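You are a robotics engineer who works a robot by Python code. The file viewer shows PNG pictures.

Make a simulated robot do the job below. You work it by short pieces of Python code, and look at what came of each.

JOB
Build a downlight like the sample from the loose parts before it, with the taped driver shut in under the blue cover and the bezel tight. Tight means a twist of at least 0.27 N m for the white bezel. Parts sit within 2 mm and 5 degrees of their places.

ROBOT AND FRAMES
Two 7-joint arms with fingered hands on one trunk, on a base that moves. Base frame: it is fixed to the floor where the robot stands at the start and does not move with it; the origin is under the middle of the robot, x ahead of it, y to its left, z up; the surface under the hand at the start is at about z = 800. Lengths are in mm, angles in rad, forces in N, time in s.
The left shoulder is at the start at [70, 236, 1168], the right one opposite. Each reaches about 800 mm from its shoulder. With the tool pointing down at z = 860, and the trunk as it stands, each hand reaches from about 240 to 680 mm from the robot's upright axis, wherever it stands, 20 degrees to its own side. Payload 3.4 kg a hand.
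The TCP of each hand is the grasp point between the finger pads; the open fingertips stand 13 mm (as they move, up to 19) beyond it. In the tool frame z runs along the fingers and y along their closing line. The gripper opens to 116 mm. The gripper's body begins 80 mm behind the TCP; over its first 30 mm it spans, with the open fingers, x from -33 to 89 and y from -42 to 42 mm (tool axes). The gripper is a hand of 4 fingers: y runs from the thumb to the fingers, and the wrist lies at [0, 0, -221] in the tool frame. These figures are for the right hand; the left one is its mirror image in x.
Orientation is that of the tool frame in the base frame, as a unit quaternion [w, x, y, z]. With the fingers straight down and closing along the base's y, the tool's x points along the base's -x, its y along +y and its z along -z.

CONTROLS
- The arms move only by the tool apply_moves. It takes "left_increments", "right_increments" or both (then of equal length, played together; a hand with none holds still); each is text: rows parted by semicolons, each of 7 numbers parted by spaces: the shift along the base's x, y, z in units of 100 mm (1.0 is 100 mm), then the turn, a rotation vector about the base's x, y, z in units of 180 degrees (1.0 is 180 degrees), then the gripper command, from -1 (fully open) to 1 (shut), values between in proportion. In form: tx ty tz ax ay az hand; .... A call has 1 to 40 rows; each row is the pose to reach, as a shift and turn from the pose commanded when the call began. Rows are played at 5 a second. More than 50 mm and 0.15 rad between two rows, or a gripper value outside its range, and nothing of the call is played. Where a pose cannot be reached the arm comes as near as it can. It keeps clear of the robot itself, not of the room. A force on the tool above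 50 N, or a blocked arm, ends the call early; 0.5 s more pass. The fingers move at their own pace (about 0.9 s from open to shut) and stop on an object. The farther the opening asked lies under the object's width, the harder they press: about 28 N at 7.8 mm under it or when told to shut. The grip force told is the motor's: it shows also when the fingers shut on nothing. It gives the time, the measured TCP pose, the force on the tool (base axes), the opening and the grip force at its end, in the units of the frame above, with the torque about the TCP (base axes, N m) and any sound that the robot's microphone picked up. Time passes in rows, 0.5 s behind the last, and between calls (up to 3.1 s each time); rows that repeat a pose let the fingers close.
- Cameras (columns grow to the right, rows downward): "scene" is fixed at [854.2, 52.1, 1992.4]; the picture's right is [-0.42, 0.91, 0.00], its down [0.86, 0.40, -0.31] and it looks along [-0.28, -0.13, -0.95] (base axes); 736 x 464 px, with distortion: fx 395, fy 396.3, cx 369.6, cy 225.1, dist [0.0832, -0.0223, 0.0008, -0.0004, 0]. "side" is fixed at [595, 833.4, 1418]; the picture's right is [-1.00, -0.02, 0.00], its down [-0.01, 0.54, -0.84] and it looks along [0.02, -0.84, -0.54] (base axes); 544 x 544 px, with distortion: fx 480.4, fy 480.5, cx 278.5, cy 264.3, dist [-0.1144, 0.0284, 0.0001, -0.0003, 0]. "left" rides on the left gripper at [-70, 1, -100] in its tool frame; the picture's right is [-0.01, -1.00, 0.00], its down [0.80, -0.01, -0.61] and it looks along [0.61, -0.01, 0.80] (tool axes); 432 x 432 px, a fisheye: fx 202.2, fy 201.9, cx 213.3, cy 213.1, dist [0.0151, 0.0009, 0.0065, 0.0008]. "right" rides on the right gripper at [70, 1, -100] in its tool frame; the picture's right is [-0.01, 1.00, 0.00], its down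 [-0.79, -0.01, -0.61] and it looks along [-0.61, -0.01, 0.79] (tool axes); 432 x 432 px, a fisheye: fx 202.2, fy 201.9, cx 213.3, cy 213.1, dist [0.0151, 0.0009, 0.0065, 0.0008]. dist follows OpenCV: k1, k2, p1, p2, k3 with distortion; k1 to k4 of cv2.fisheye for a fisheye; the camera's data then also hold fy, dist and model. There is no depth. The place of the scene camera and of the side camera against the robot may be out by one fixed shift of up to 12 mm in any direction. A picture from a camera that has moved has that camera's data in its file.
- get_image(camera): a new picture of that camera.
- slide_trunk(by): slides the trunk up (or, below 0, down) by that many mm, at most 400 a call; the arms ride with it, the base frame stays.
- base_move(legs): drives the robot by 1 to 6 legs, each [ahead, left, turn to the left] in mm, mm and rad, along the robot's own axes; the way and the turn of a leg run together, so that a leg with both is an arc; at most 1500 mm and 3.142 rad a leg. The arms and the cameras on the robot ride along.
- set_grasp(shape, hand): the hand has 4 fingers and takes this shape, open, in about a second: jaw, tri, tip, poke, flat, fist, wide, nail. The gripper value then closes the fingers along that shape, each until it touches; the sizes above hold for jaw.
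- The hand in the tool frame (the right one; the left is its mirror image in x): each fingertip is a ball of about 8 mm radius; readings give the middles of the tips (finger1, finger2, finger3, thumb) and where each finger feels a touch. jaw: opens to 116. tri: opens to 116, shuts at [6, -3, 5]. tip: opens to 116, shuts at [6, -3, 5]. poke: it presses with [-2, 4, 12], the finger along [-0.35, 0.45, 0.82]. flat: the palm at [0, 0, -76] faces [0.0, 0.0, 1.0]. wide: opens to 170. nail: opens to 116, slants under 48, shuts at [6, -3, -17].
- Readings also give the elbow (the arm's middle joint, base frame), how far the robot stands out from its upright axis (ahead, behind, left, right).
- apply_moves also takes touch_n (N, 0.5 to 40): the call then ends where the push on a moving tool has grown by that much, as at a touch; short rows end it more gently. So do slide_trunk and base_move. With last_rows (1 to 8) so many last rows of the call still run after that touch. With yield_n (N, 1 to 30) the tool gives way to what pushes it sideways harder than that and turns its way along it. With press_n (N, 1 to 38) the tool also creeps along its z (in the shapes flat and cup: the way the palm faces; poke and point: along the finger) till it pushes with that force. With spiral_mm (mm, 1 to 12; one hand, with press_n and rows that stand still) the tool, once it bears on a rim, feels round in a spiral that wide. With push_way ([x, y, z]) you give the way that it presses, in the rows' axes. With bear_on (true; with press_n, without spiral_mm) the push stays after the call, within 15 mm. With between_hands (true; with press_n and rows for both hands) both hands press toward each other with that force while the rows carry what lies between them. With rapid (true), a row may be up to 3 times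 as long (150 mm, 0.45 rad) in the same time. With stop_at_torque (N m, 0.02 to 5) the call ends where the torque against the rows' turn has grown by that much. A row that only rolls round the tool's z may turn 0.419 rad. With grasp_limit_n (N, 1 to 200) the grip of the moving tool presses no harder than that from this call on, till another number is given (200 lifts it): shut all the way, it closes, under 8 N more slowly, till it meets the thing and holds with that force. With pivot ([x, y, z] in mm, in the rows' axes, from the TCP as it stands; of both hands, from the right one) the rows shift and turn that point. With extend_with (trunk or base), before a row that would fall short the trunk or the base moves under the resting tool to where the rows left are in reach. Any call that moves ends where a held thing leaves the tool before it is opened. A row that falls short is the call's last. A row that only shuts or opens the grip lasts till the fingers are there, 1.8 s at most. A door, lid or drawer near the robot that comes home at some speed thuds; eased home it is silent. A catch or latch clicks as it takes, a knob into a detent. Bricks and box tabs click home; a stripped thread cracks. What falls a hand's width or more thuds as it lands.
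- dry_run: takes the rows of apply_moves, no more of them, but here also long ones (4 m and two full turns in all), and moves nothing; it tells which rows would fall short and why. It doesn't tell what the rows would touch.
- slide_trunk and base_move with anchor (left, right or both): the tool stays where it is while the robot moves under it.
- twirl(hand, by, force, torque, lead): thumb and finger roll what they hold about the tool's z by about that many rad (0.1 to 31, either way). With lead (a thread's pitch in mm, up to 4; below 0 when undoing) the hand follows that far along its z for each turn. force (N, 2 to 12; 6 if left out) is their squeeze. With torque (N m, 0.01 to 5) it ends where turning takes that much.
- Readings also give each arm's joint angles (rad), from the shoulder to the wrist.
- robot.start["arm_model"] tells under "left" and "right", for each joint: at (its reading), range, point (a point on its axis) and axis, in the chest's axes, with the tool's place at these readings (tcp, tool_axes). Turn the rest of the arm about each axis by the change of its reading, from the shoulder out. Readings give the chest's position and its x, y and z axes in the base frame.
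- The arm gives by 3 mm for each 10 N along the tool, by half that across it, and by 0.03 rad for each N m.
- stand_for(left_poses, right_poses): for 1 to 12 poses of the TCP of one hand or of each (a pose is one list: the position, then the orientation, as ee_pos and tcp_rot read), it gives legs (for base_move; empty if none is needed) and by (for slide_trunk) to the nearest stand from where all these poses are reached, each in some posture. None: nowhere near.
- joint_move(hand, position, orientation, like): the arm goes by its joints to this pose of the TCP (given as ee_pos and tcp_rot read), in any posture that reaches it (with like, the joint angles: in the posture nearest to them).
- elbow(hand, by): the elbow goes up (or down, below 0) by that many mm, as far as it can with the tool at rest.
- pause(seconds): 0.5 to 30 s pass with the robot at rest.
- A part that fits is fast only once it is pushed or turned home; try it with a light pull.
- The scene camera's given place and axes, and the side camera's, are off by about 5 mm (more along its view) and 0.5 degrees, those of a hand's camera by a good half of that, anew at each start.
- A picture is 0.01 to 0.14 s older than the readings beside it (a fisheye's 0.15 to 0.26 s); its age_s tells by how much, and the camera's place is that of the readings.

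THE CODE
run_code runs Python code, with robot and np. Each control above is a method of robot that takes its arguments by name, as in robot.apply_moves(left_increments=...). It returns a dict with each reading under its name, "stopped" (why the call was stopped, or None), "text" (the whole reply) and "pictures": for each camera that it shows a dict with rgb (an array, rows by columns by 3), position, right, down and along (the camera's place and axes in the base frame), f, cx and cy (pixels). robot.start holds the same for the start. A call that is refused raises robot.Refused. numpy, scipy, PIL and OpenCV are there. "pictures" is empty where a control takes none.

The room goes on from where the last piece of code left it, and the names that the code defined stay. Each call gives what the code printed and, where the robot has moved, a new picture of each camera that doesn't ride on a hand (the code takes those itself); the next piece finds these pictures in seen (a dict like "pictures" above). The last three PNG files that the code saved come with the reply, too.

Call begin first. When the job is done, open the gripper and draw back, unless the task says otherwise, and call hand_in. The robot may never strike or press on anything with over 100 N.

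Request:
begin()

```text
The code runs in /workdir/runs/start0.
clock: 0.0
left_ee_pos: [392.9, 384.2, 1012.4]
left_tcp_rot: [-0.001, 0.0, 1.0, 0.0]
left_wrist_force: [0.4, 0.6, 0.2]
left_wrist_torque: [0.0, -0.02, 0.0]
left_gripper_width: 116.0
left_grasp_force: 0.0
left_shape: jaw
left_fingertips: [[-19.3, 67.0, 5.7], [19.1, 66.3, 5.6], [19.4, -66.5, 5.0], [-18.6, -65.8, 5.1]]
left_joint angles: [-0.168, 1.812, 0.253, 2.002, -1.321, 1.545, -1.093]
left_elbow: [108.5, 499.9, 1236.1]
right_ee_pos: [355.9, -313.8, 1114.2]
right_tcp_rot: [-0.001, -0.001, 1.0, 0.0]
right_wrist_force: [0.4, -0.2, 0.0]
right_wrist_torque: [-0.02, 0.01, 0.01]
right_gripper_width: 116.0
right_grasp_force: 0.0
right_shape: jaw
right_fingertips: [[19.4, 66.1, 5.4], [-18.6, 66.5, 4.8], [-19.4, -65.2, 5.3], [18.8, -66.8, 4.2]]
right_joint angles: [1.817, 1.347, -1.258, 2.098, -1.222, 2.011, 2.409]
right_elbow: [152.4, -498.0, 1197.5]
trunk travel left (down, up): [-675.0, 265.0]
robot x, y, heading: [-1.3, -1.3, -0.001]
stands out: [489.0, 263.0, 571.0, 564.0]
chest position: [0.8, 0.9, 1168.9]
chest axes: [[1.0, 0.0, -0.0018], [0.0, 1.0, -0.0001], [0.0018, 0.0001, 1.0]]
at 0 s; pictures: scene, side
```

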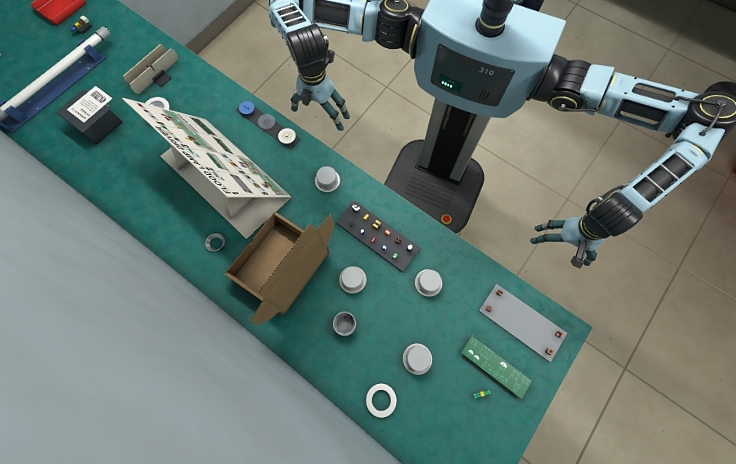

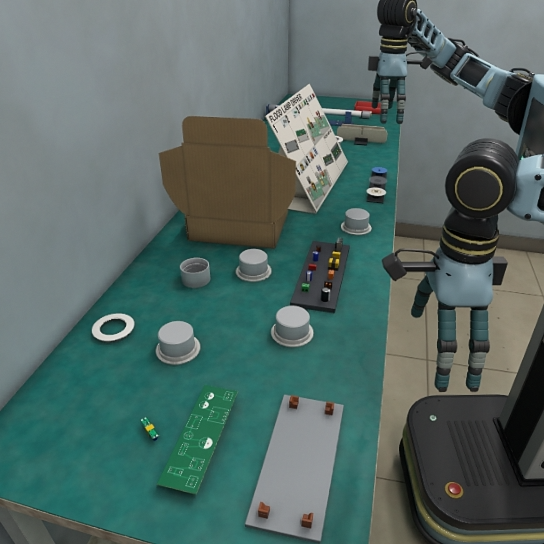

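```python
import cv2, os
from PIL import Image
print(robot.start.keys())
print(robot.start["arm_model"])
def save(name, rgb, s=1, crop=None):
    a = rgb
    if crop is not None:
        x0,y0,x1,y1 = crop
        a = a[y0:y1,x0:x1]
    im = Image.fromarray(np.ascontiguousarray(a).astype(np.uint8))
    if s!=1: im = im.resize((int(im.width*s),int(im.height*s)), Image.LANCZOS)
    im.save(name)
P0 = robot.start['pictures']
for k,v in P0.items(): print(k,{kk:vv for kk,vv in v.items() if kk!='rgb'})
save('a.png',P0['scene']['rgb'],4,(200,80,560,440))
save('b.png',P0['side']['rgb'],4,(70,80,420,400))
save('c.png',P0['scene']['rgb'],4,(0,0,330,280))
```

```text
dict_keys(['stopped', 'text', 'clock', 'left_ee_pos', 'left_tcp_rot', 'left_wrist_force', 'left_wrist_torque', 'left_gripper_width', 'left_grasp_force', 'left_shape', 'left_fingertips', 'left_joint angles', 'left_elbow', 'right_ee_pos', 'right_tcp_rot', 'right_wrist_force', 'right_wrist_torque', 'right_gripper_width', 'right_grasp_force', 'right_shape', 'right_fingertips', 'right_joint angles', 'right_elbow', 'trunk travel left (down, up)', 'robot x, y, heading', 'stands out', 'chest position', 'chest axes', 'pictures', 'arm_model'])
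{'left': {'at': [-0.16703, 1.81095, 0.25395, 2.00224, -1.32209, 1.54427, -1.09188], 'range': [[-1.15192, 2.96706], [-0.40143, 2.56563], [-2.56563, 2.56563], [0.03491, 2.51327], [-2.86234, 2.86234], [-2.00713, 2.00713], [-3.00197, 3.00197]], 'point': [[67.9, 169.0, 0.2], [67.9, 235.9, 0.2], [71.1, 315.6, 19.5], [107.1, 499.9, 66.8], [206.2, 479.7, 71.6], [389.4, 384.7, 66.6], [389.5, 384.7, 11.6]], 'axis': [[0.0, -1.0, -0.0001], [0.9864, 0.0, -0.1644], [-0.0391, -0.9712, -0.2348], [0.0932, 0.2304, -0.9686], [-0.8873, 0.4605, 0.0242], [0.4606, 0.8876, 0.0014], [-0.0026, -0.0002, 1.0]], 'slides': [False, False, False, False, False, False, False], 'tcp': [390.0, 384.7, -154.9], 'tool_axes': [[-1.0, -0.0002, -0.0026], [-0.0002, 1.0, 0.0002], [0.0026, 0.0002, -1.0]]}, 'right': {'at': [1.81706, 1.34809, -1.25838, 2.09771, -1.22156, 2.01044, 2.40786], 'range': [[-1.15192, 2.96706], [-0.40143, 2.56563], [-2.56563, 2.56563], [0.03491, 2.51327], [-2.86234, 2.86234], [-2.00713, 2.00713], [-3.00197, 3.00197]], 'point': [[67.9, -169.3, 0.2], [67.9, -236.2, 0.2], [85.5, -316.3, 4.6], [150.1, -497.0, 30.0], [226.0, -452.8, 80.5], [350.8, -314.1, 168.6], [351.0, -314.1, 113.6]], 'axis': [[0.0, -1.0, -0.0001], [0.2455, 0.0001, -0.9694], [0.2141, -0.9753, 0.0541], [-0.5242, -0.068, 0.8489], [0.6048, 0.6721, 0.4273], [-0.7428, 0.6696, -0.0019], [0.0027, 0.0001, -1.0]], 'slides': [False, False, False, False, False, False, False], 'tcp': [351.4, -314.1, -52.8], 'tool_axes': [[-1.0, -0.0002, -0.0027], [-0.0002, 1.0, 0.0001], [0.0027, 0.0001, -1.0]]}}
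scene {'position': array([ 854.2,   52.1, 1992.4]), 'right': array([-0.4238,  0.9058,  0.    ]), 'down': array([ 0.8598,  0.4023, -0.3145]), 'along': array([-0.2848, -0.1333, -0.9493]), 'f': 395.0, 'cx': 369.6, 'cy': 225.1, 'fy': 396.3, 'dist': array([ 0.0832, -0.0223,  0.0008, -0.0004,  0.    ]), 'model': 'radial', 'age_s': 0.029}
right {'position': array([ 287.4, -312.9, 1214. ]), 'right': array([8.2e-03, 1.0e+00, 5.0e-04]), 'down': array([ 0.7948, -0.0067,  0.6068]), 'along': array([ 0.6068, -0.0046, -0.7948]), 'f': 202.2, 'cx': 213.3, 'cy': 213.1, 'fy': 201.9, 'dist': array([0.0151, 0.0009, 0.0065, 0.0008]), 'model': 'fisheye', 'age_s': 0.162}
left {'position': array([ 463.1,  384.2, 1111.6]), 'right': array([ 0.0095, -1.    , -0.0013]), 'down': array([-0.7945, -0.0084,  0.6072]), 'along': array([-0.6072, -0.0047, -0.7945]), 'f': 202.2, 'cx': 213.3, 'cy': 213.1, 'fy': 201.9, 'dist': array([0.0151, 0.0009, 0.0065, 0.0008]), 'model': 'fisheye', 'age_s': 0.185}
side {'position': array([ 595. ,  833.4, 1418. ]), 'right': array([-0.9997, -0.0236,  0.    ]), 'down': array([-0.0127,  0.5404, -0.8413]), 'along': array([ 0.0198, -0.8411, -0.5405]), 'f': 480.4, 'cx': 278.5, 'cy': 264.3, 'fy': 480.5, 'dist': array([-1.144e-01,  2.840e-02,  1.000e-04, -3.000e-04,  0.000e+00]), 'model': 'radial', 'age_s': 0.044}
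at 0 s; pictures: a.png, b.png, c.png
```

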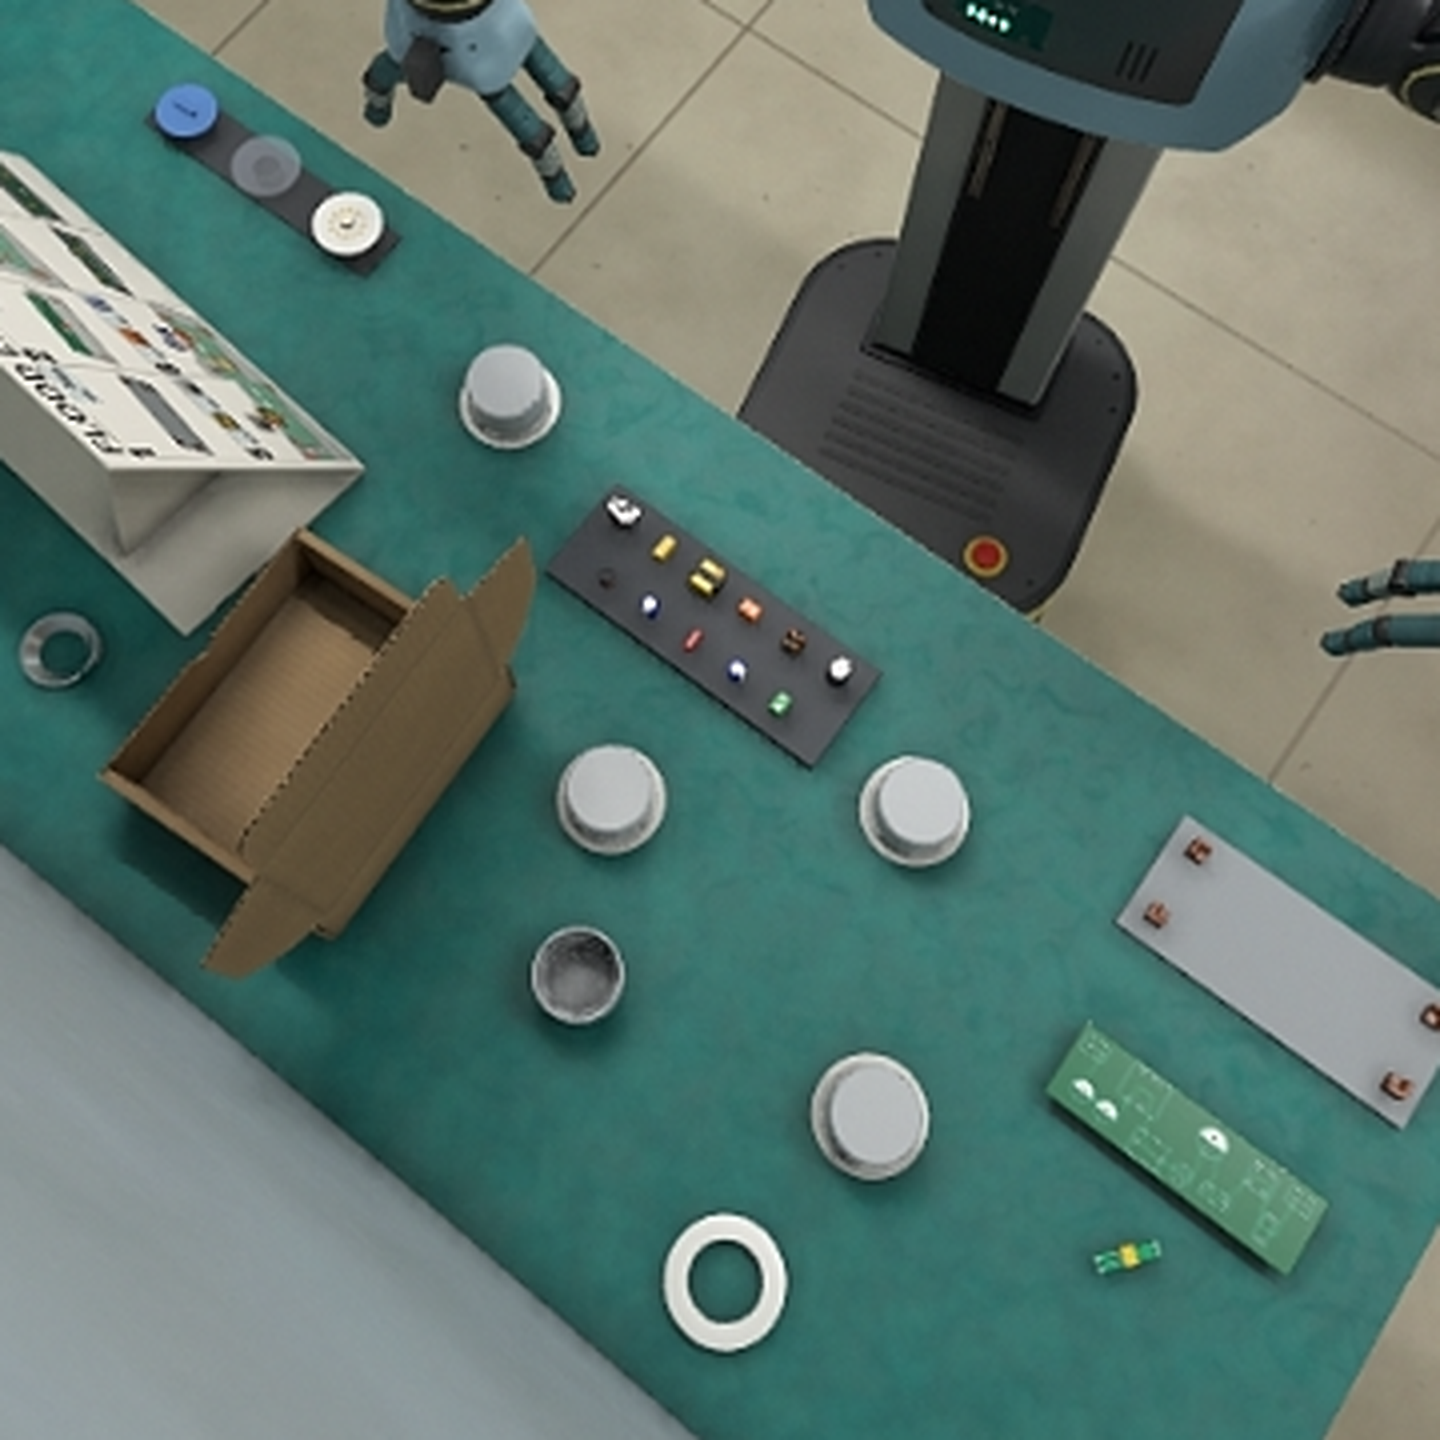

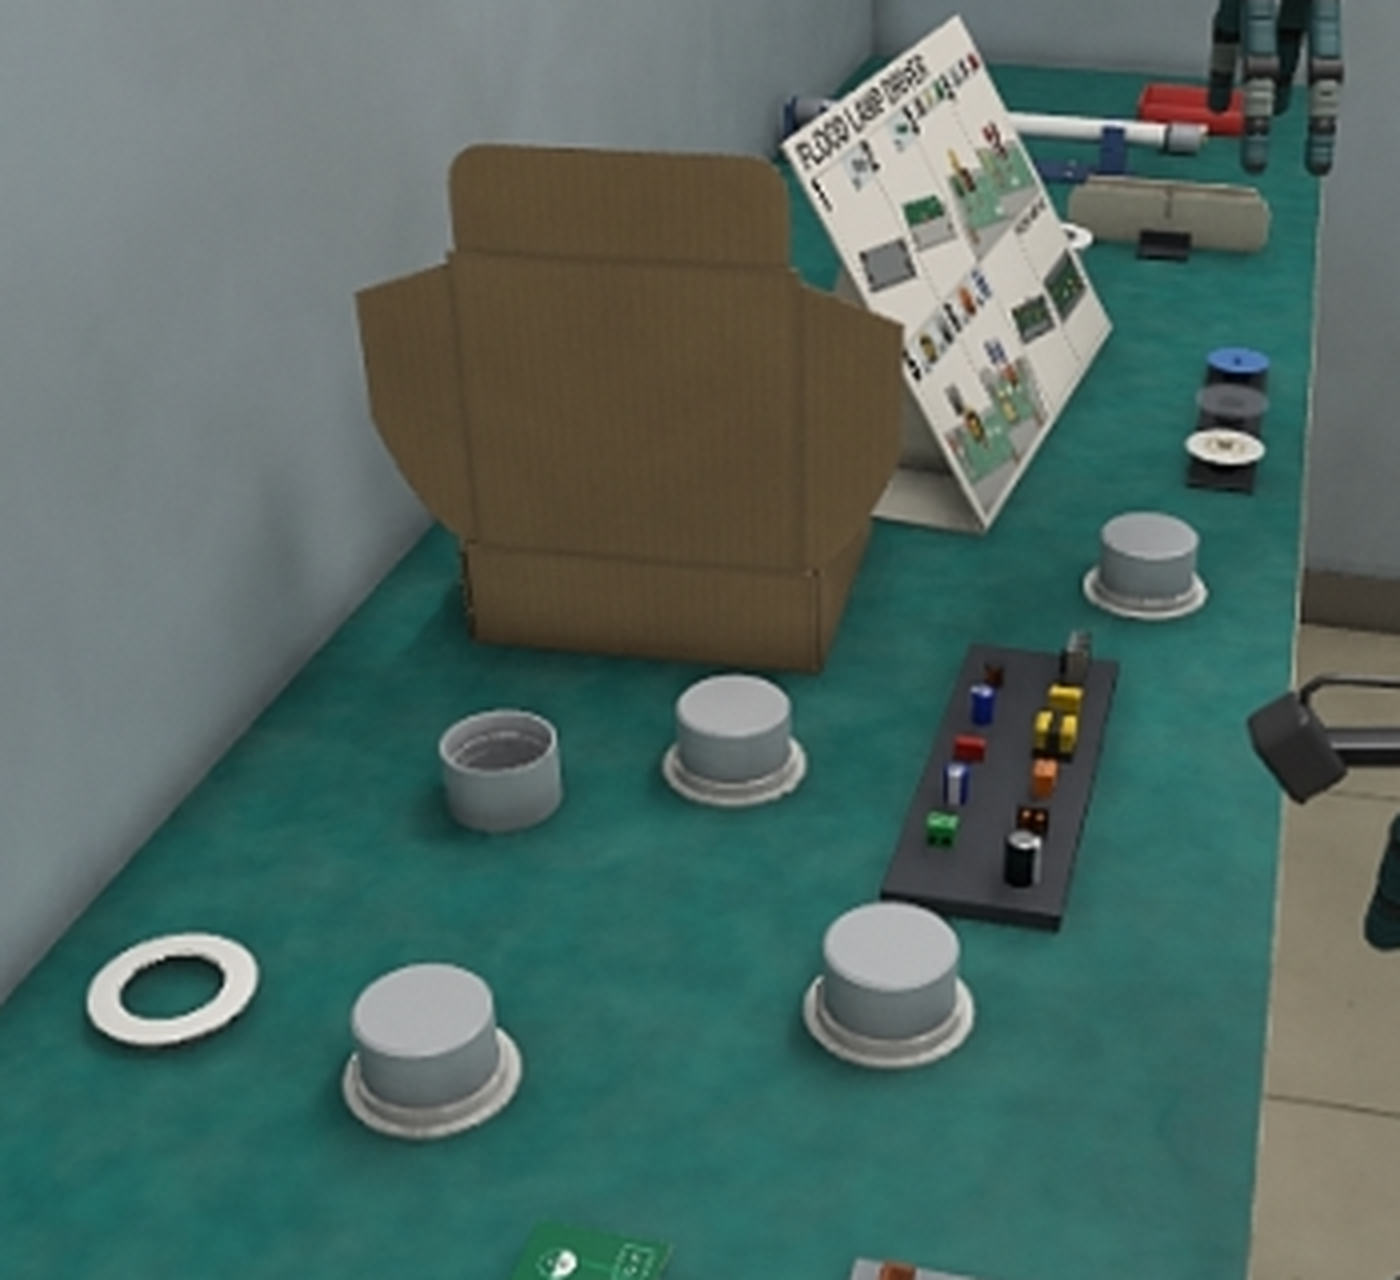

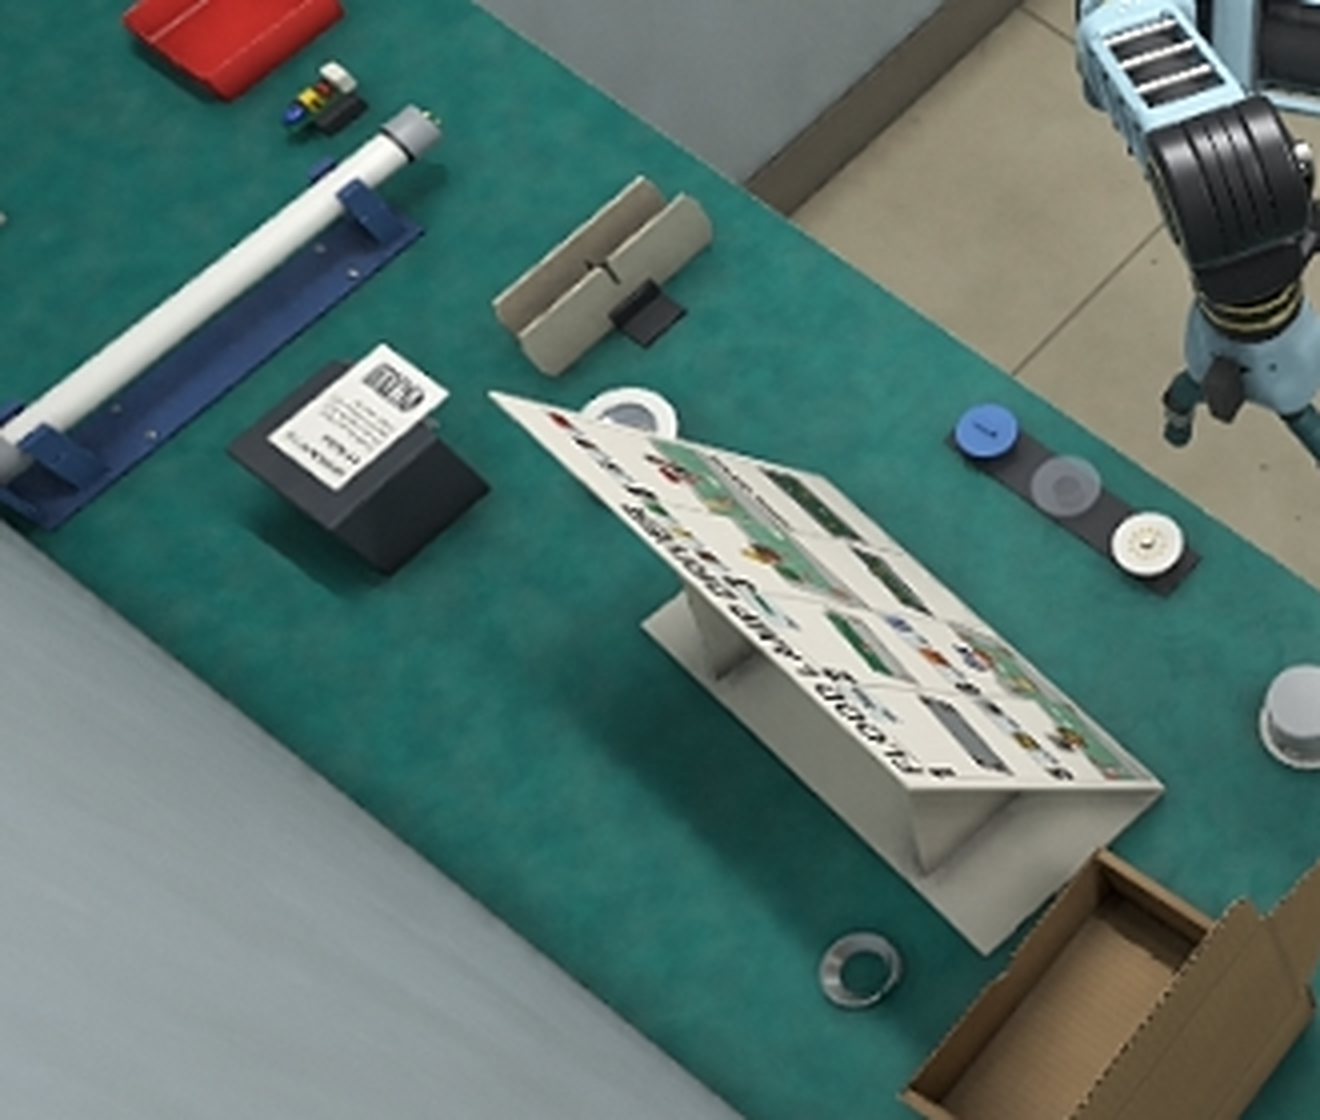

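```python
from scipy.spatial.transform import Rotation as Rot
def K(c): return np.array([[c['f'],0,c['cx']],[0,c.get('fy',c['f']),c['cy']],[0,0,1.]])
def Rc(c): return np.array([c['right'],c['down'],c['along']],float)
def ray(c,uv):
    uv=np.array(uv,float).reshape(-1,1,2)
    if c.get('model')=='fisheye':
        xd=(uv[:,0,0]-c['cx'])/c['f']; yd=(uv[:,0,1]-c['cy'])/c['fy']
        rd=np.hypot(xd,yd); th=rd.copy(); k=c['dist']
        for _ in range(20):
            f=th*(1+k[0]*th**2+k[1]*th**4+k[2]*th**6+k[3]*th**8)-rd
            df=1+3*k[0]*th**2+5*k[1]*th**4+7*k[2]*th**6+9*k[3]*th**8
            th-=f/df
        s=np.sin(th)/np.maximum(rd,1e-9)
        d=np.stack([xd*s,yd*s,np.cos(th)],1)
    else:
        n=cv2.undistortPoints(uv,K(c),np.array(c['dist'])).reshape(-1,2)
        d=np.c_[n,np.ones(len(n))]
    d=d@Rc(c); return d/np.linalg.norm(d,axis=1,keepdims=True)
def onz(c,uv,z):
    d=ray(c,uv); p=np.array(c['position'],float)
    r=p+d*((z-p[2])/d[:,2])[:,None]
    return r[0] if len(r)==1 else r
def proj(c,X):
    X=np.array(X,float).reshape(-1,3); q=(X-np.array(c['position']))@Rc(c).T
    if c.get('model')=='fisheye':
        r=np.hypot(q[:,0],q[:,1]); th=np.arctan2(r,q[:,2]); k=c['dist']
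        rd=th*(1+k[0]*th**2+k[1]*th**4+k[2]*th**6+k[3]*th**8); s=rd/np.maximum(r,1e-9)
        return np.c_[c['cx']+c['f']*q[:,0]*s, c['cy']+c['fy']*q[:,1]*s]
    return cv2.projectPoints(q,np.zeros(3),np.zeros(3),K(c),np.array(c['dist']))[0].reshape(-1,2)
def tri(obs):
    A=np.zeros((3,3));b=np.zeros(3)
    for c,uv in obs:
        d=ray(c,uv)[0];M=np.eye(3)-np.outer(d,d);A+=M;b+=M@np.array(c['position'])
    X=np.linalg.solve(A,b)
    return X,[np.round(proj(c,X)[0]-np.array(uv),1) for c,uv in obs]
np.set_printoptions(precision=2,suppress=True,linewidth=160)
sc,sd=P0['scene'],P0['side']
A=lambda x,y:(200+x/4-0.5,80+y/4-0.5)
B=lambda x,y:(70+x/4-0.5,80+y/4-0.5)
C=lambda x,y:(x/4-0.5,y/4-0.5)
for n,a,b in [('blue',A(186,110),B(1238,361)),('lens',A(266,166),B(1231,402)),('led',A(348,224),B(1225,447)),('housing',A(578,975),B(499,740)),('bezel',A(725,1282),B(173,988)),('done1',A(506,382),B(1149,535)),('done2',A(610,790),B(733,706)),('done3',A(919,802),B(891,946)),('done4',A(876,1112),B(423,1010)),('driver',A(1128,1256),(149,428))]:
    print(n,tri([(sc,a),(sd,b)]))
print('refl',onz(sc,C(860,970),810),'sample',onz(sc,C(630,425),840))
for n,uv in [('edge',(120,0)),('edge',(591,327)),('edge',(520,460)),('wall',(0,132)),('wall',(400,462))]: print(n,onz(sc,uv,800))
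print('sheet',onz(sc,C(1163,788),800),onz(sc,C(988,952),800),onz(sc,C(642,625),800),tri([(sc,C(910,788)),(sd,B(782,146))]),tri([(sc,C(490,393)),(sd,B(958,15))]))
print('box',tri([(sc,A(523,540)),(sd,B(903,325))]),tri([(sc,A(205,968)),(sd,B(357,293))]),tri([(sc,A(440,580)),(sd,B(775,160))]), onz(sc,A(300,532),855),onz(sc,A(100,775),855))
save('a.png',P0['right']['rgb'],2)
save('b.png',P0['left']['rgb'],2)
```

```text
blue (array([ 299.21, -669.67,  828.55]), [array([ 0.2, -0.6]), array([-0.6,  0.2])])
lens (array([ 317.84, -582.86,  828.31]), [array([ 0.1, -0.4]), array([-0.5,  0.2])])
led (array([ 336.24, -495.04,  828.37]), [array([ 0.2, -0.5]), array([-0.6,  0.2])])
housing (array([802.52, -51.45, 845.91]), [array([ 0. , -0.2]), array([-0.2,  0. ])])
bezel (array([937.74, 124.58, 812.21]), [array([-0.,  0.]), array([ 0., -0.])])
done1 (array([ 416.85, -304.88,  849.02]), [array([ 0.2, -0.4]), array([-0.5,  0.2])])
done2 (array([675.74, -88.01, 847.04]), [array([ 0.1, -0.3]), array([-0.3,  0.1])])
done3 (array([586.78, 119.73, 842.75]), [array([ 0.1, -0.4]), array([-0.6,  0.1])])
done4 (array([797.86, 173.06, 844.36]), [array([-0. ,  0.4]), array([ 0.6, -0.1])])
driver (array([805.76, 364.23, 813.33]), [array([-0. ,  0.1]), array([ 0.1, -0. ])])
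refl [ 750.56 -522.35  810.  ] sample [ 430.45 -924.07  840.  ]
edge [   93.51 -1326.58   800.  ]
edge [504.89 587.73 800.  ]
edge [908.57 506.79 800.  ]
wall [  717.26 -1340.7    800.  ]
wall [1047.62  229.86  800.  ]
sheet [ 517.28 -389.9   800.  ] [ 696.07 -446.26  800.  ] [ 571.49 -842.72  800.  ] (array([ 660.24, -431.24, 1069.69]), [array([-0. ,  0.1]), array([ 0.1, -0. ])]) (array([ 533.68, -819.67, 1073.94]), [array([ 0.2, -0.6]), array([-0.4,  0.2])])
box (array([ 583.02, -186.  , 1036.81]), [array([ 0.2, -0.5]), array([-0.6,  0.2])]) (array([ 899.17, -232.33, 1038.68]), [array([-0.1,  0.3]), array([ 0.3, -0.1])]) (array([ 651.98, -195.48, 1126.98]), [array([-0.,  0.]), array([ 0.1, -0. ])]) [ 599.29 -387.49  855.  ] [ 822.04 -424.68  855.  ]
at 0 s; pictures: a.png, b.png
```

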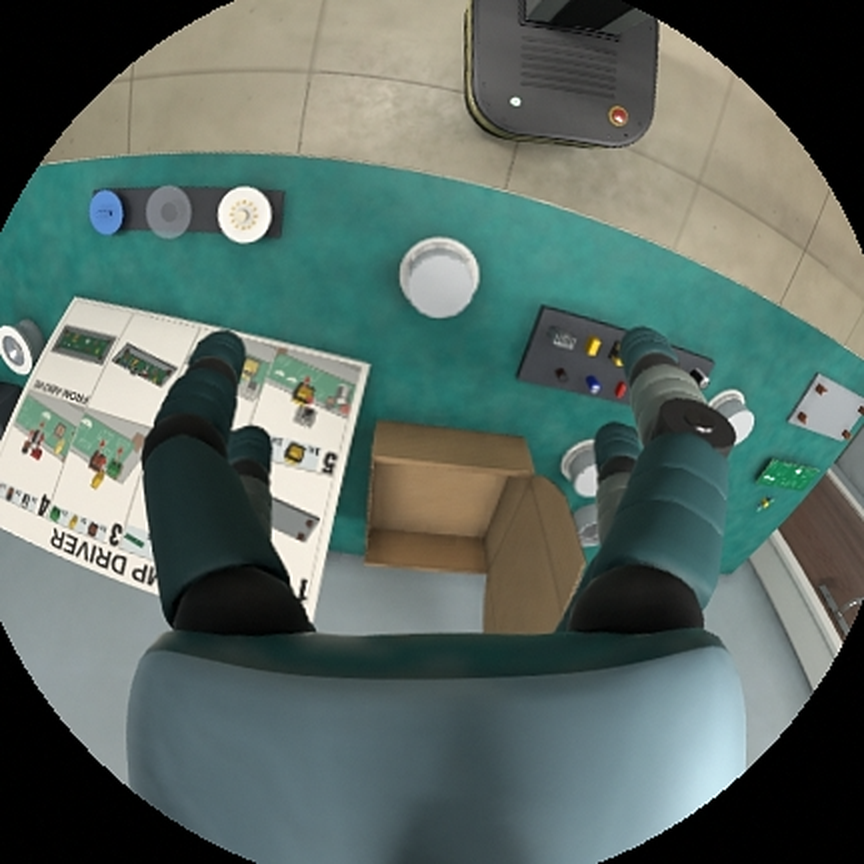

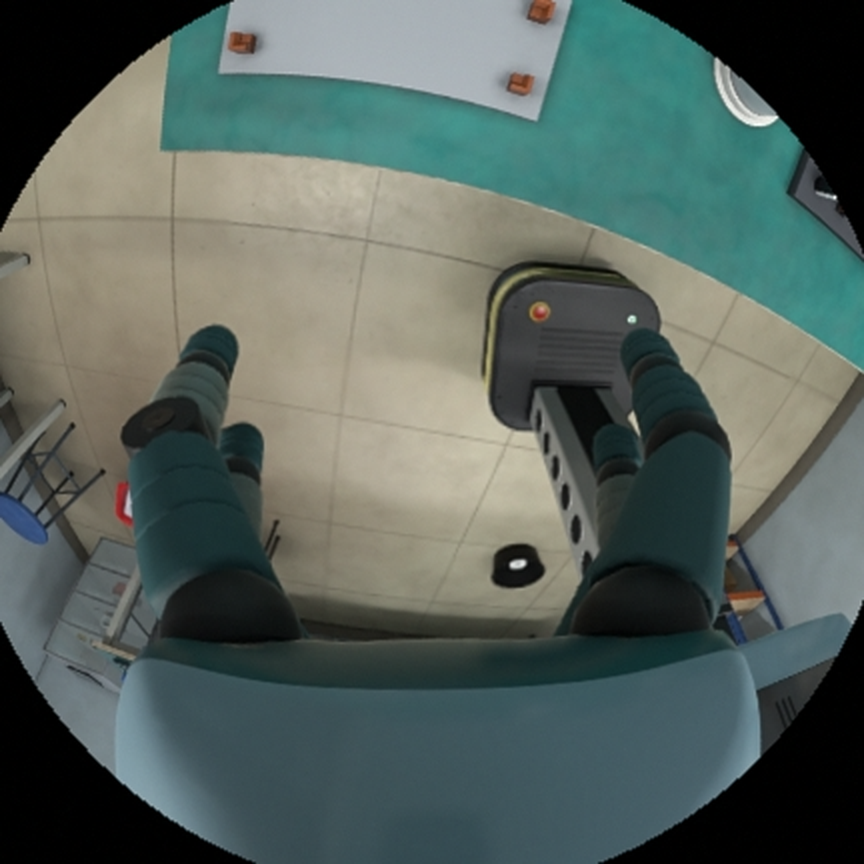

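```python
def ortho(c,x0,x1,y0,y1,z,res):
    # up = +x, left = +y
    xs=np.arange(x1,x0,-res); ys=np.arange(y1,y0,-res)
    X,Y=np.meshgrid(xs,ys,indexing='ij')
    uv=proj(c,np.c_[X.ravel(),Y.ravel(),np.full(X.size,z)]).reshape(X.shape+(2,)).astype(np.float32)
    return cv2.remap(np.ascontiguousarray(c['rgb']),uv[...,0],uv[...,1],cv2.INTER_CUBIC)
def grid(im,x0,x1,y0,y1,res,step):
    im=im.copy()
    for x in np.arange(np.ceil(x0/step)*step,x1,step):
        r=int(round((x1-x)/res)); im[r:r+1,::4]=(255,255,0); cv2.putText(im,str(int(x)),(2,r-2),0,0.4,(255,255,0),1)
    for y in np.arange(np.ceil(y0/step)*step,y1,step):
        r=int(round((y1-y)/res)); im[::4,r:r+1]=(255,255,0); cv2.putText(im,str(int(y)),(r+2,12),0,0.4,(255,255,0),1)
    return im
save('a.png',grid(ortho(sc,100,1150,-1200,650,805,1.2),100,1150,-1200,650,1.2,100))
S=dict(robot.start)
def upd(r):
    for k,v in r.items():
        if k not in('pictures',): S[k]=v
    return r
def q2R(q): return Rot.from_quat([q[1],q[2],q[3],q[0]])
def R2q(R): q=R.as_quat(); return [q[3],q[0],q[1],q[2]]
def pos(h): return np.array(S[h+'_ee_pos'],float)
def rot(h): return q2R(S[h+'_tcp_rot'])
RD=Rot.from_matrix(np.diag([-1.,1,-1]))
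def down(yaw): return Rot.from_euler('z',yaw,degrees=True)*RD
def yaw_of(h): return (rot(h)*RD.inv()).as_euler('zyx',degrees=True)
G={'left':-1.,'right':-1.}
def gcmd(w): return float(np.clip(1-2*w/116.,-1,1))
def show(h):
    print(h,'pos',pos(h),'yaw/tilt',yaw_of(h),'F',S[h+'_wrist_force'],'T',S[h+'_wrist_torque'],'w',S[h+'_gripper_width'],'gf',S[h+'_grasp_force'],'stop',S.get('stopped'))
def rowstr(rows): return '; '.join(' '.join('%.5f'%v for v in r) for r in rows)
def mkrows(dp,rv,g,step=40,astep=0.13,hold=0,n=None):
    dp=np.array(dp,float); rv=np.array(rv,float)
    if n is None: n=int(max(1,np.ceil(np.linalg.norm(dp)/step),np.ceil(np.linalg.norm(rv)/astep)))
    rows=[list(dp*i/n/100)+list(rv*i/n/np.pi)+[g] for i in range(1,n+1)]
    return rows+[rows[-1]]*hold
def rel(h,dp=(0,0,0),rv=(0,0,0),g=None,step=40,astep=0.13,hold=0,n=None,quiet=False,**kw):
    if g is not None: G[h]=g
    rows=mkrows(dp,rv,G[h],step,astep,hold,n)
    r=upd(robot.apply_moves(**{h+'_increments':rowstr(rows)},**kw))
    if not quiet: show(h)
    return r
def go(h,p=None,R=None,**kw):
    dp=np.zeros(3) if p is None else np.array(p,float)-pos(h)
    rv=np.zeros(3) if R is None else (R*rot(h).inv()).as_rotvec()
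    return rel(h,dp,rv,**kw)
def dry(h,p=None,R=None):
    dp=np.zeros(3) if p is None else np.array(p,float)-pos(h)
    rv=np.zeros(3) if R is None else (R*rot(h).inv()).as_rotvec()
    r=robot.dry_run(**{h+'_increments':rowstr(mkrows(dp,rv,G[h]))}); print(r['text']); return r
def img(cam):
    r=robot.get_image(camera=cam); return r['pictures'][cam]
r=robot.get_image(camera='right'); print(r['text'], r.keys())
dry('right',[330,-560,1000],down(0))
```

```text
taken dict_keys(['stopped', 'text', 'taken', 'pictures'])
every row is in reach
right fingertips at the last pose, as now bent (base frame): [[309.0, -494.0, 995.0], [347.0, -494.0, 995.0], [347.0, -626.0, 995.0], [309.0, -626.0, 995.0]]
at 0 s; pictures: scene, side, a.png
```

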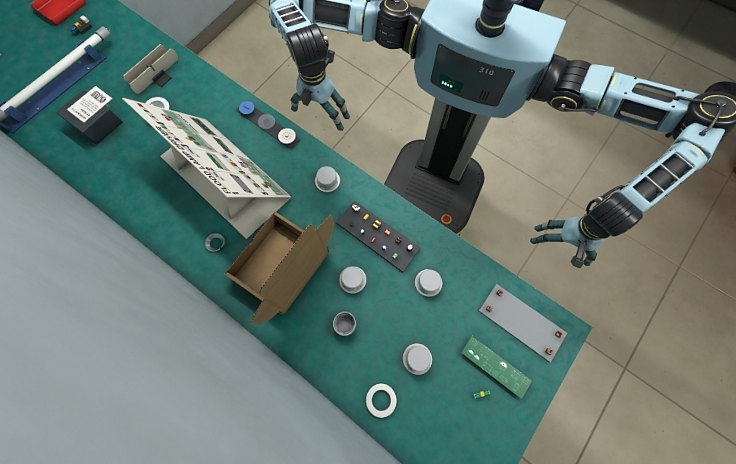

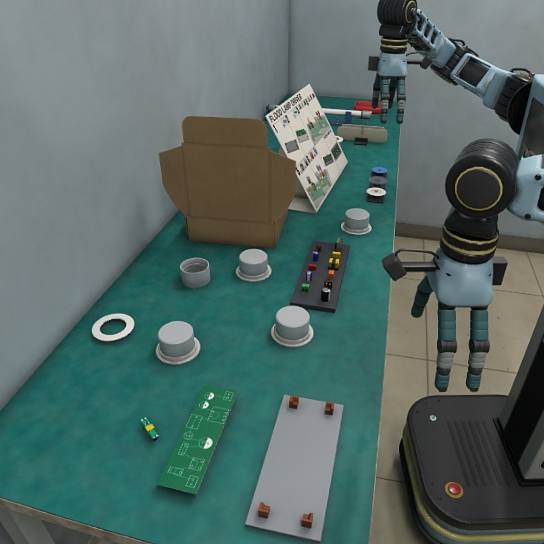

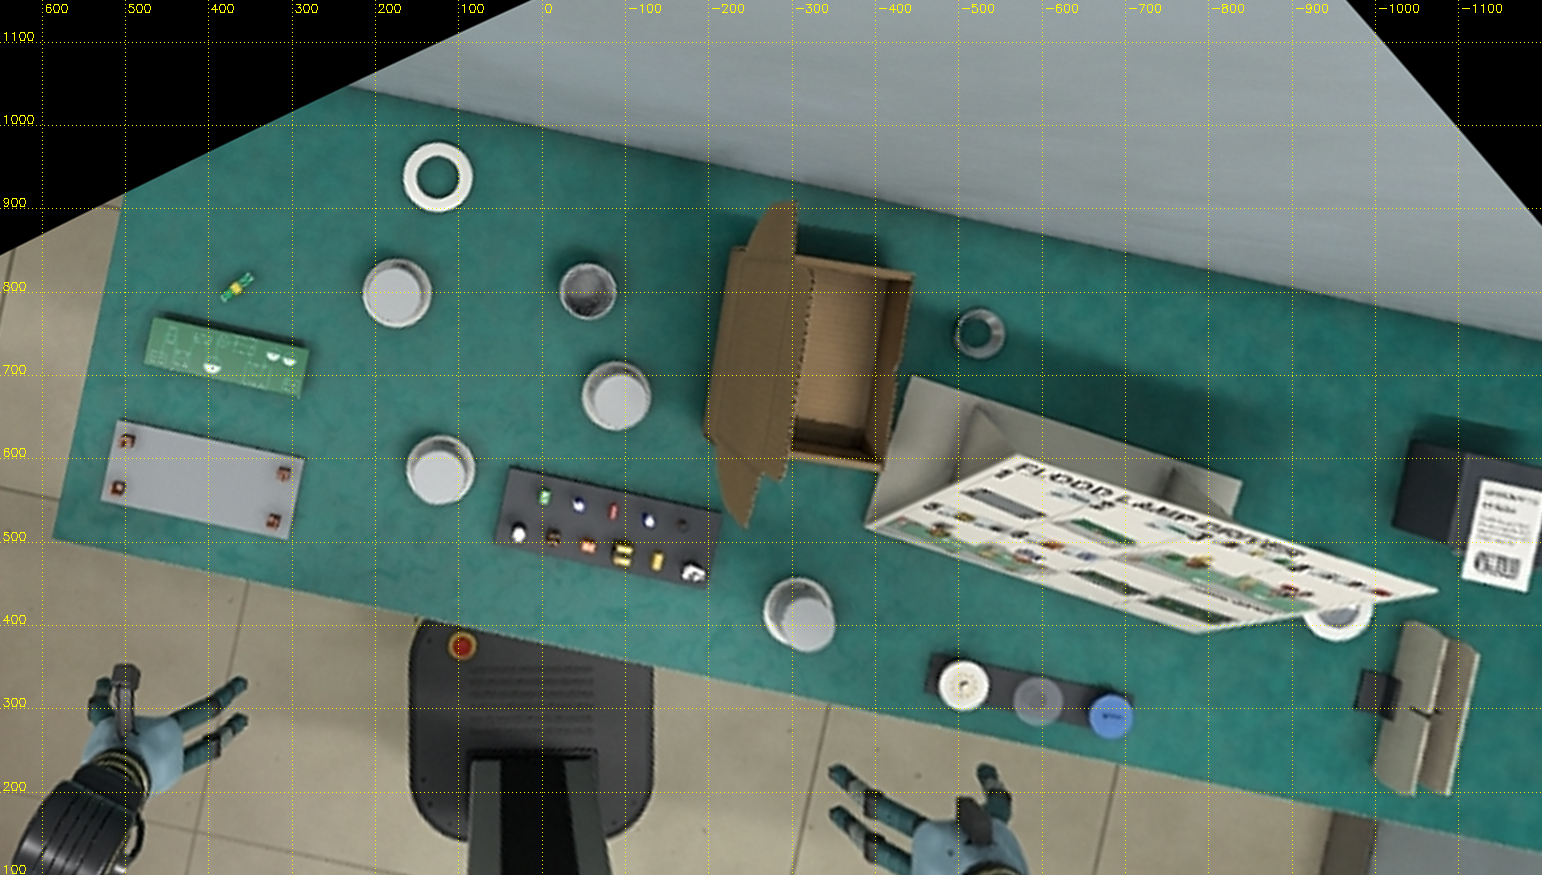

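```python
go('right',[335,-520,1000],down(-12))
IM={}
IM['r1']=img('right')
go('right',[345,-497,900],down(-12),step=25)
IM['r2']=img('right')
save('a.png',IM['r1']['rgb'],2.5)
save('b.png',IM['r2']['rgb'],3)
```

```text
right pos [ 334.4 -522.3 1001.1] yaw/tilt [-12.06  -0.2   -0.25] F [0.1, 0.4, -0.3] T [-0.01, 0.04, 0.01] w 116.0 gf 0.1 stop None
right pos [ 344.2 -494.   899. ] yaw/tilt [-12.17   0.32   0.26] F [0.1, 0.5, 0.4] T [-0.02, -0.01, -0.02] w 116.0 gf 0.1 stop None
at 4 s; pictures: scene, side, a.png, b.png
```

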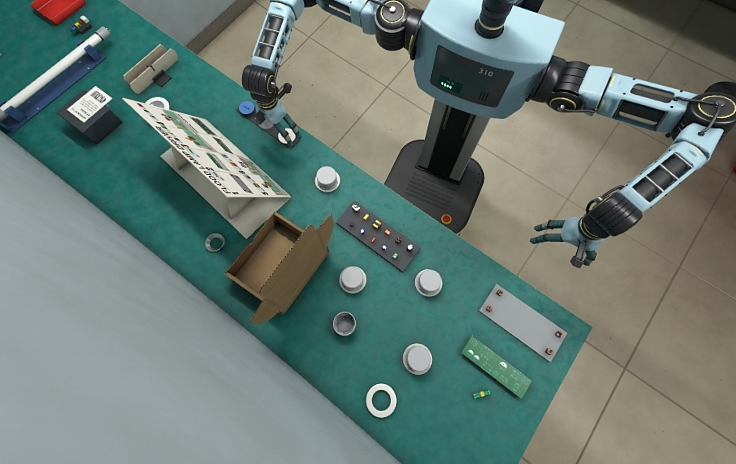

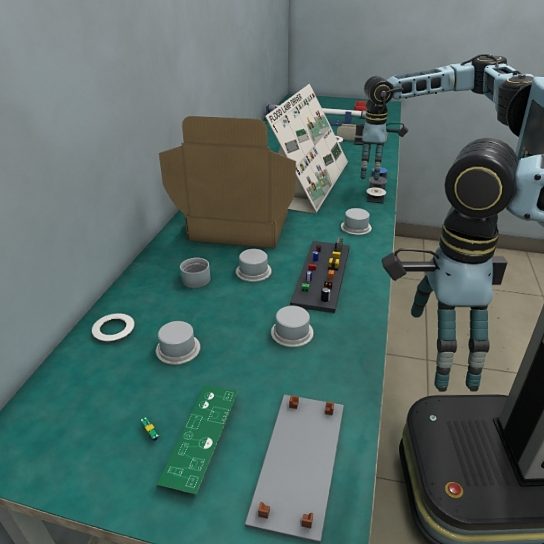

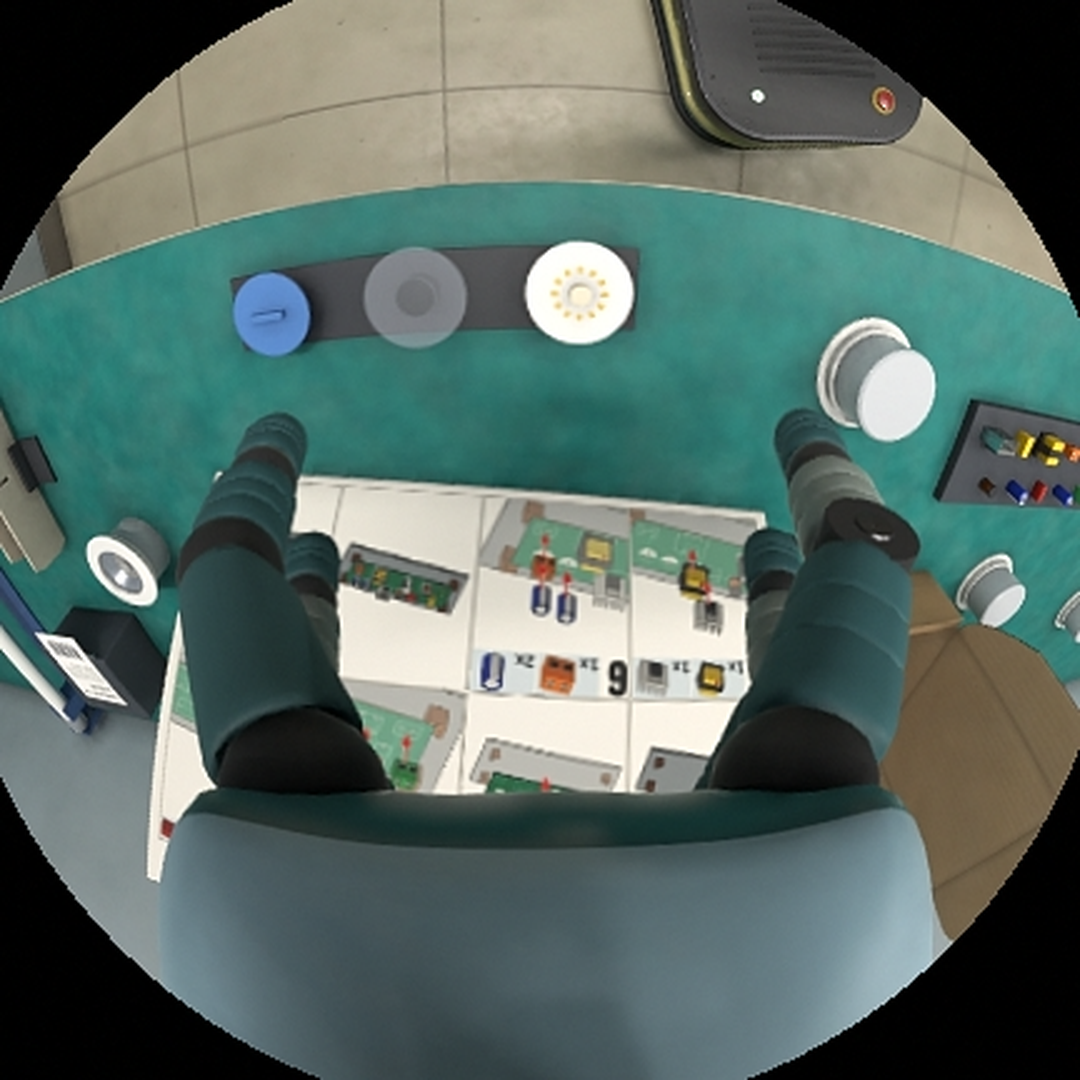

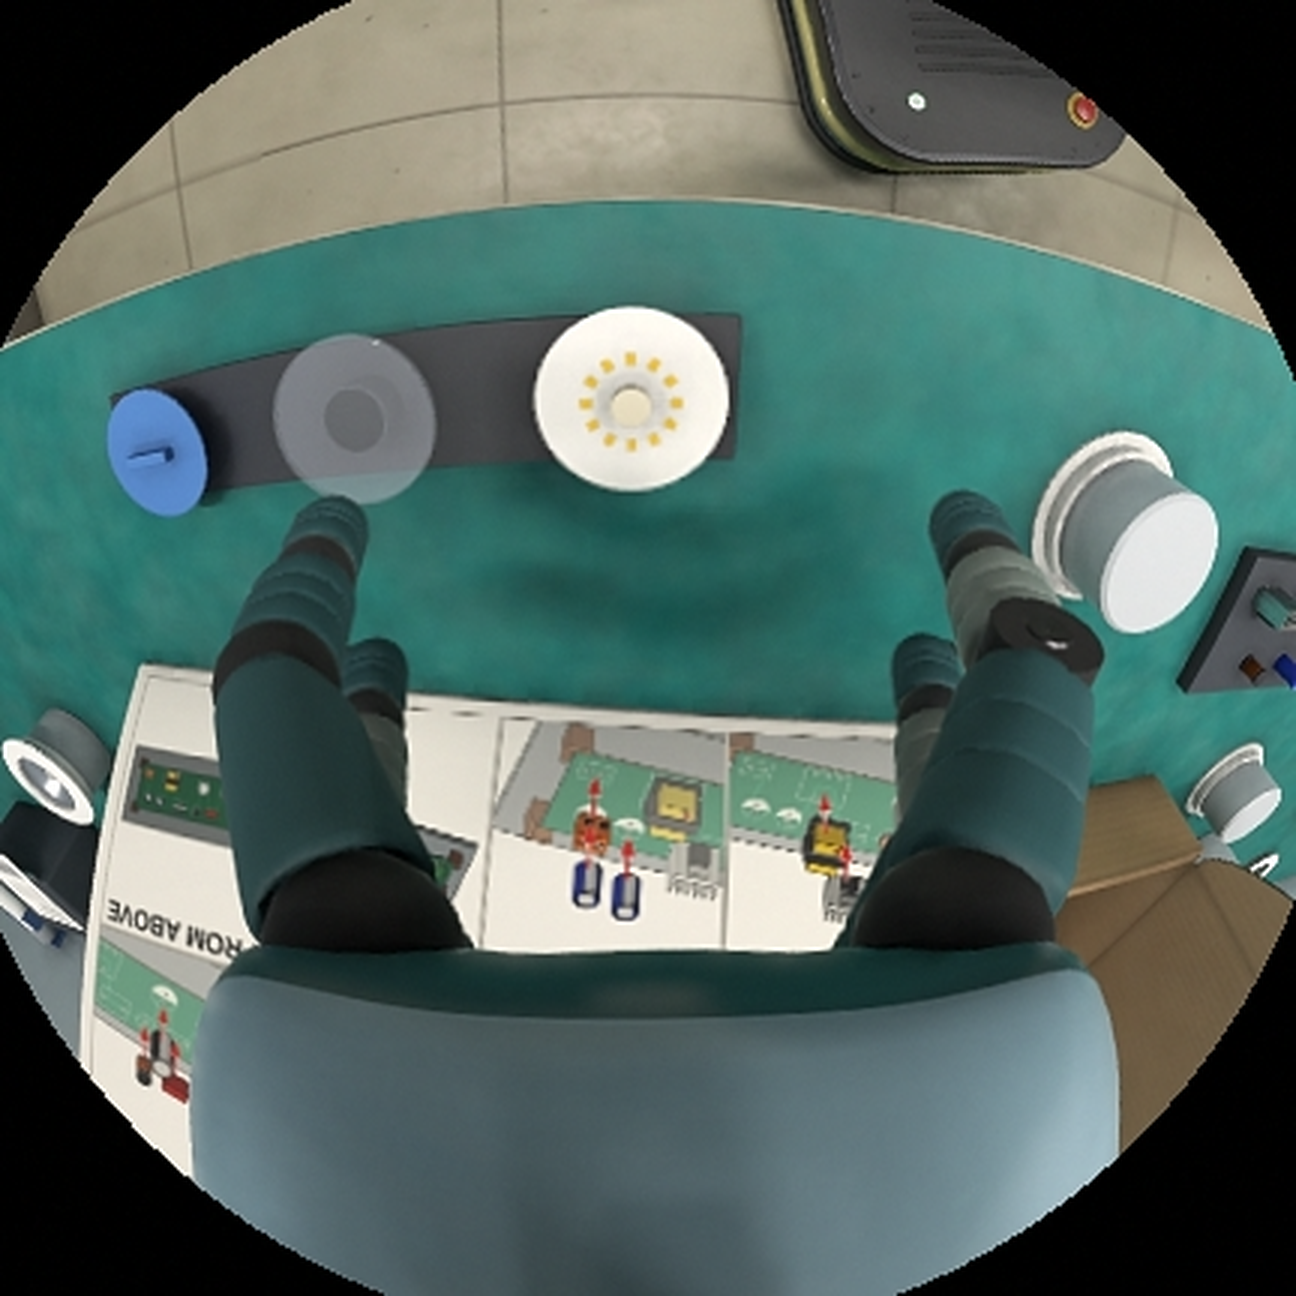

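```python
upd(robot.pause(seconds=0.6)); show('right')
IM['r2']=img('right')
go('right',[322,-590,880],down(-12),step=25,hold=3)
IM['r3']=img('right')
go('right',[303,-672,880],down(-12),step=25,hold=3)
IM['r4']=img('right')
save('a.png',IM['r3']['rgb'],4,(50,60,380,280))
save('b.png',IM['r4']['rgb'],4,(50,60,380,280))
print(S['right_joint angles'],S['chest position'])
```

```text
right pos [ 344.  -494.1  899.1] yaw/tilt [-12.06   0.33   0.15] F [0.7, -1.0, 0.0] T [0.01, 0.0, 0.01] w 116.0 gf 0.1 stop None
right pos [ 325.5 -593.   881.1] yaw/tilt [-12.06  -0.25   0.2 ] F [-0.3, -1.0, -0.7] T [-0.03, 0.03, 0.01] w 116.0 gf 0.0 stop None
right pos [ 298.5 -669.4  879.5] yaw/tilt [-12.06  -0.09  -0.24] F [-0.3, -0.1, -0.2] T [-0.02, 0.0, 0.01] w 116.0 gf 0.0 stop None
[1.325, 1.765, -1.578, 1.307, -1.461, 1.342, 1.311] [1.3, -1.2, 1161.2]
at 8 s; pictures: scene, side, a.png, b.png
```

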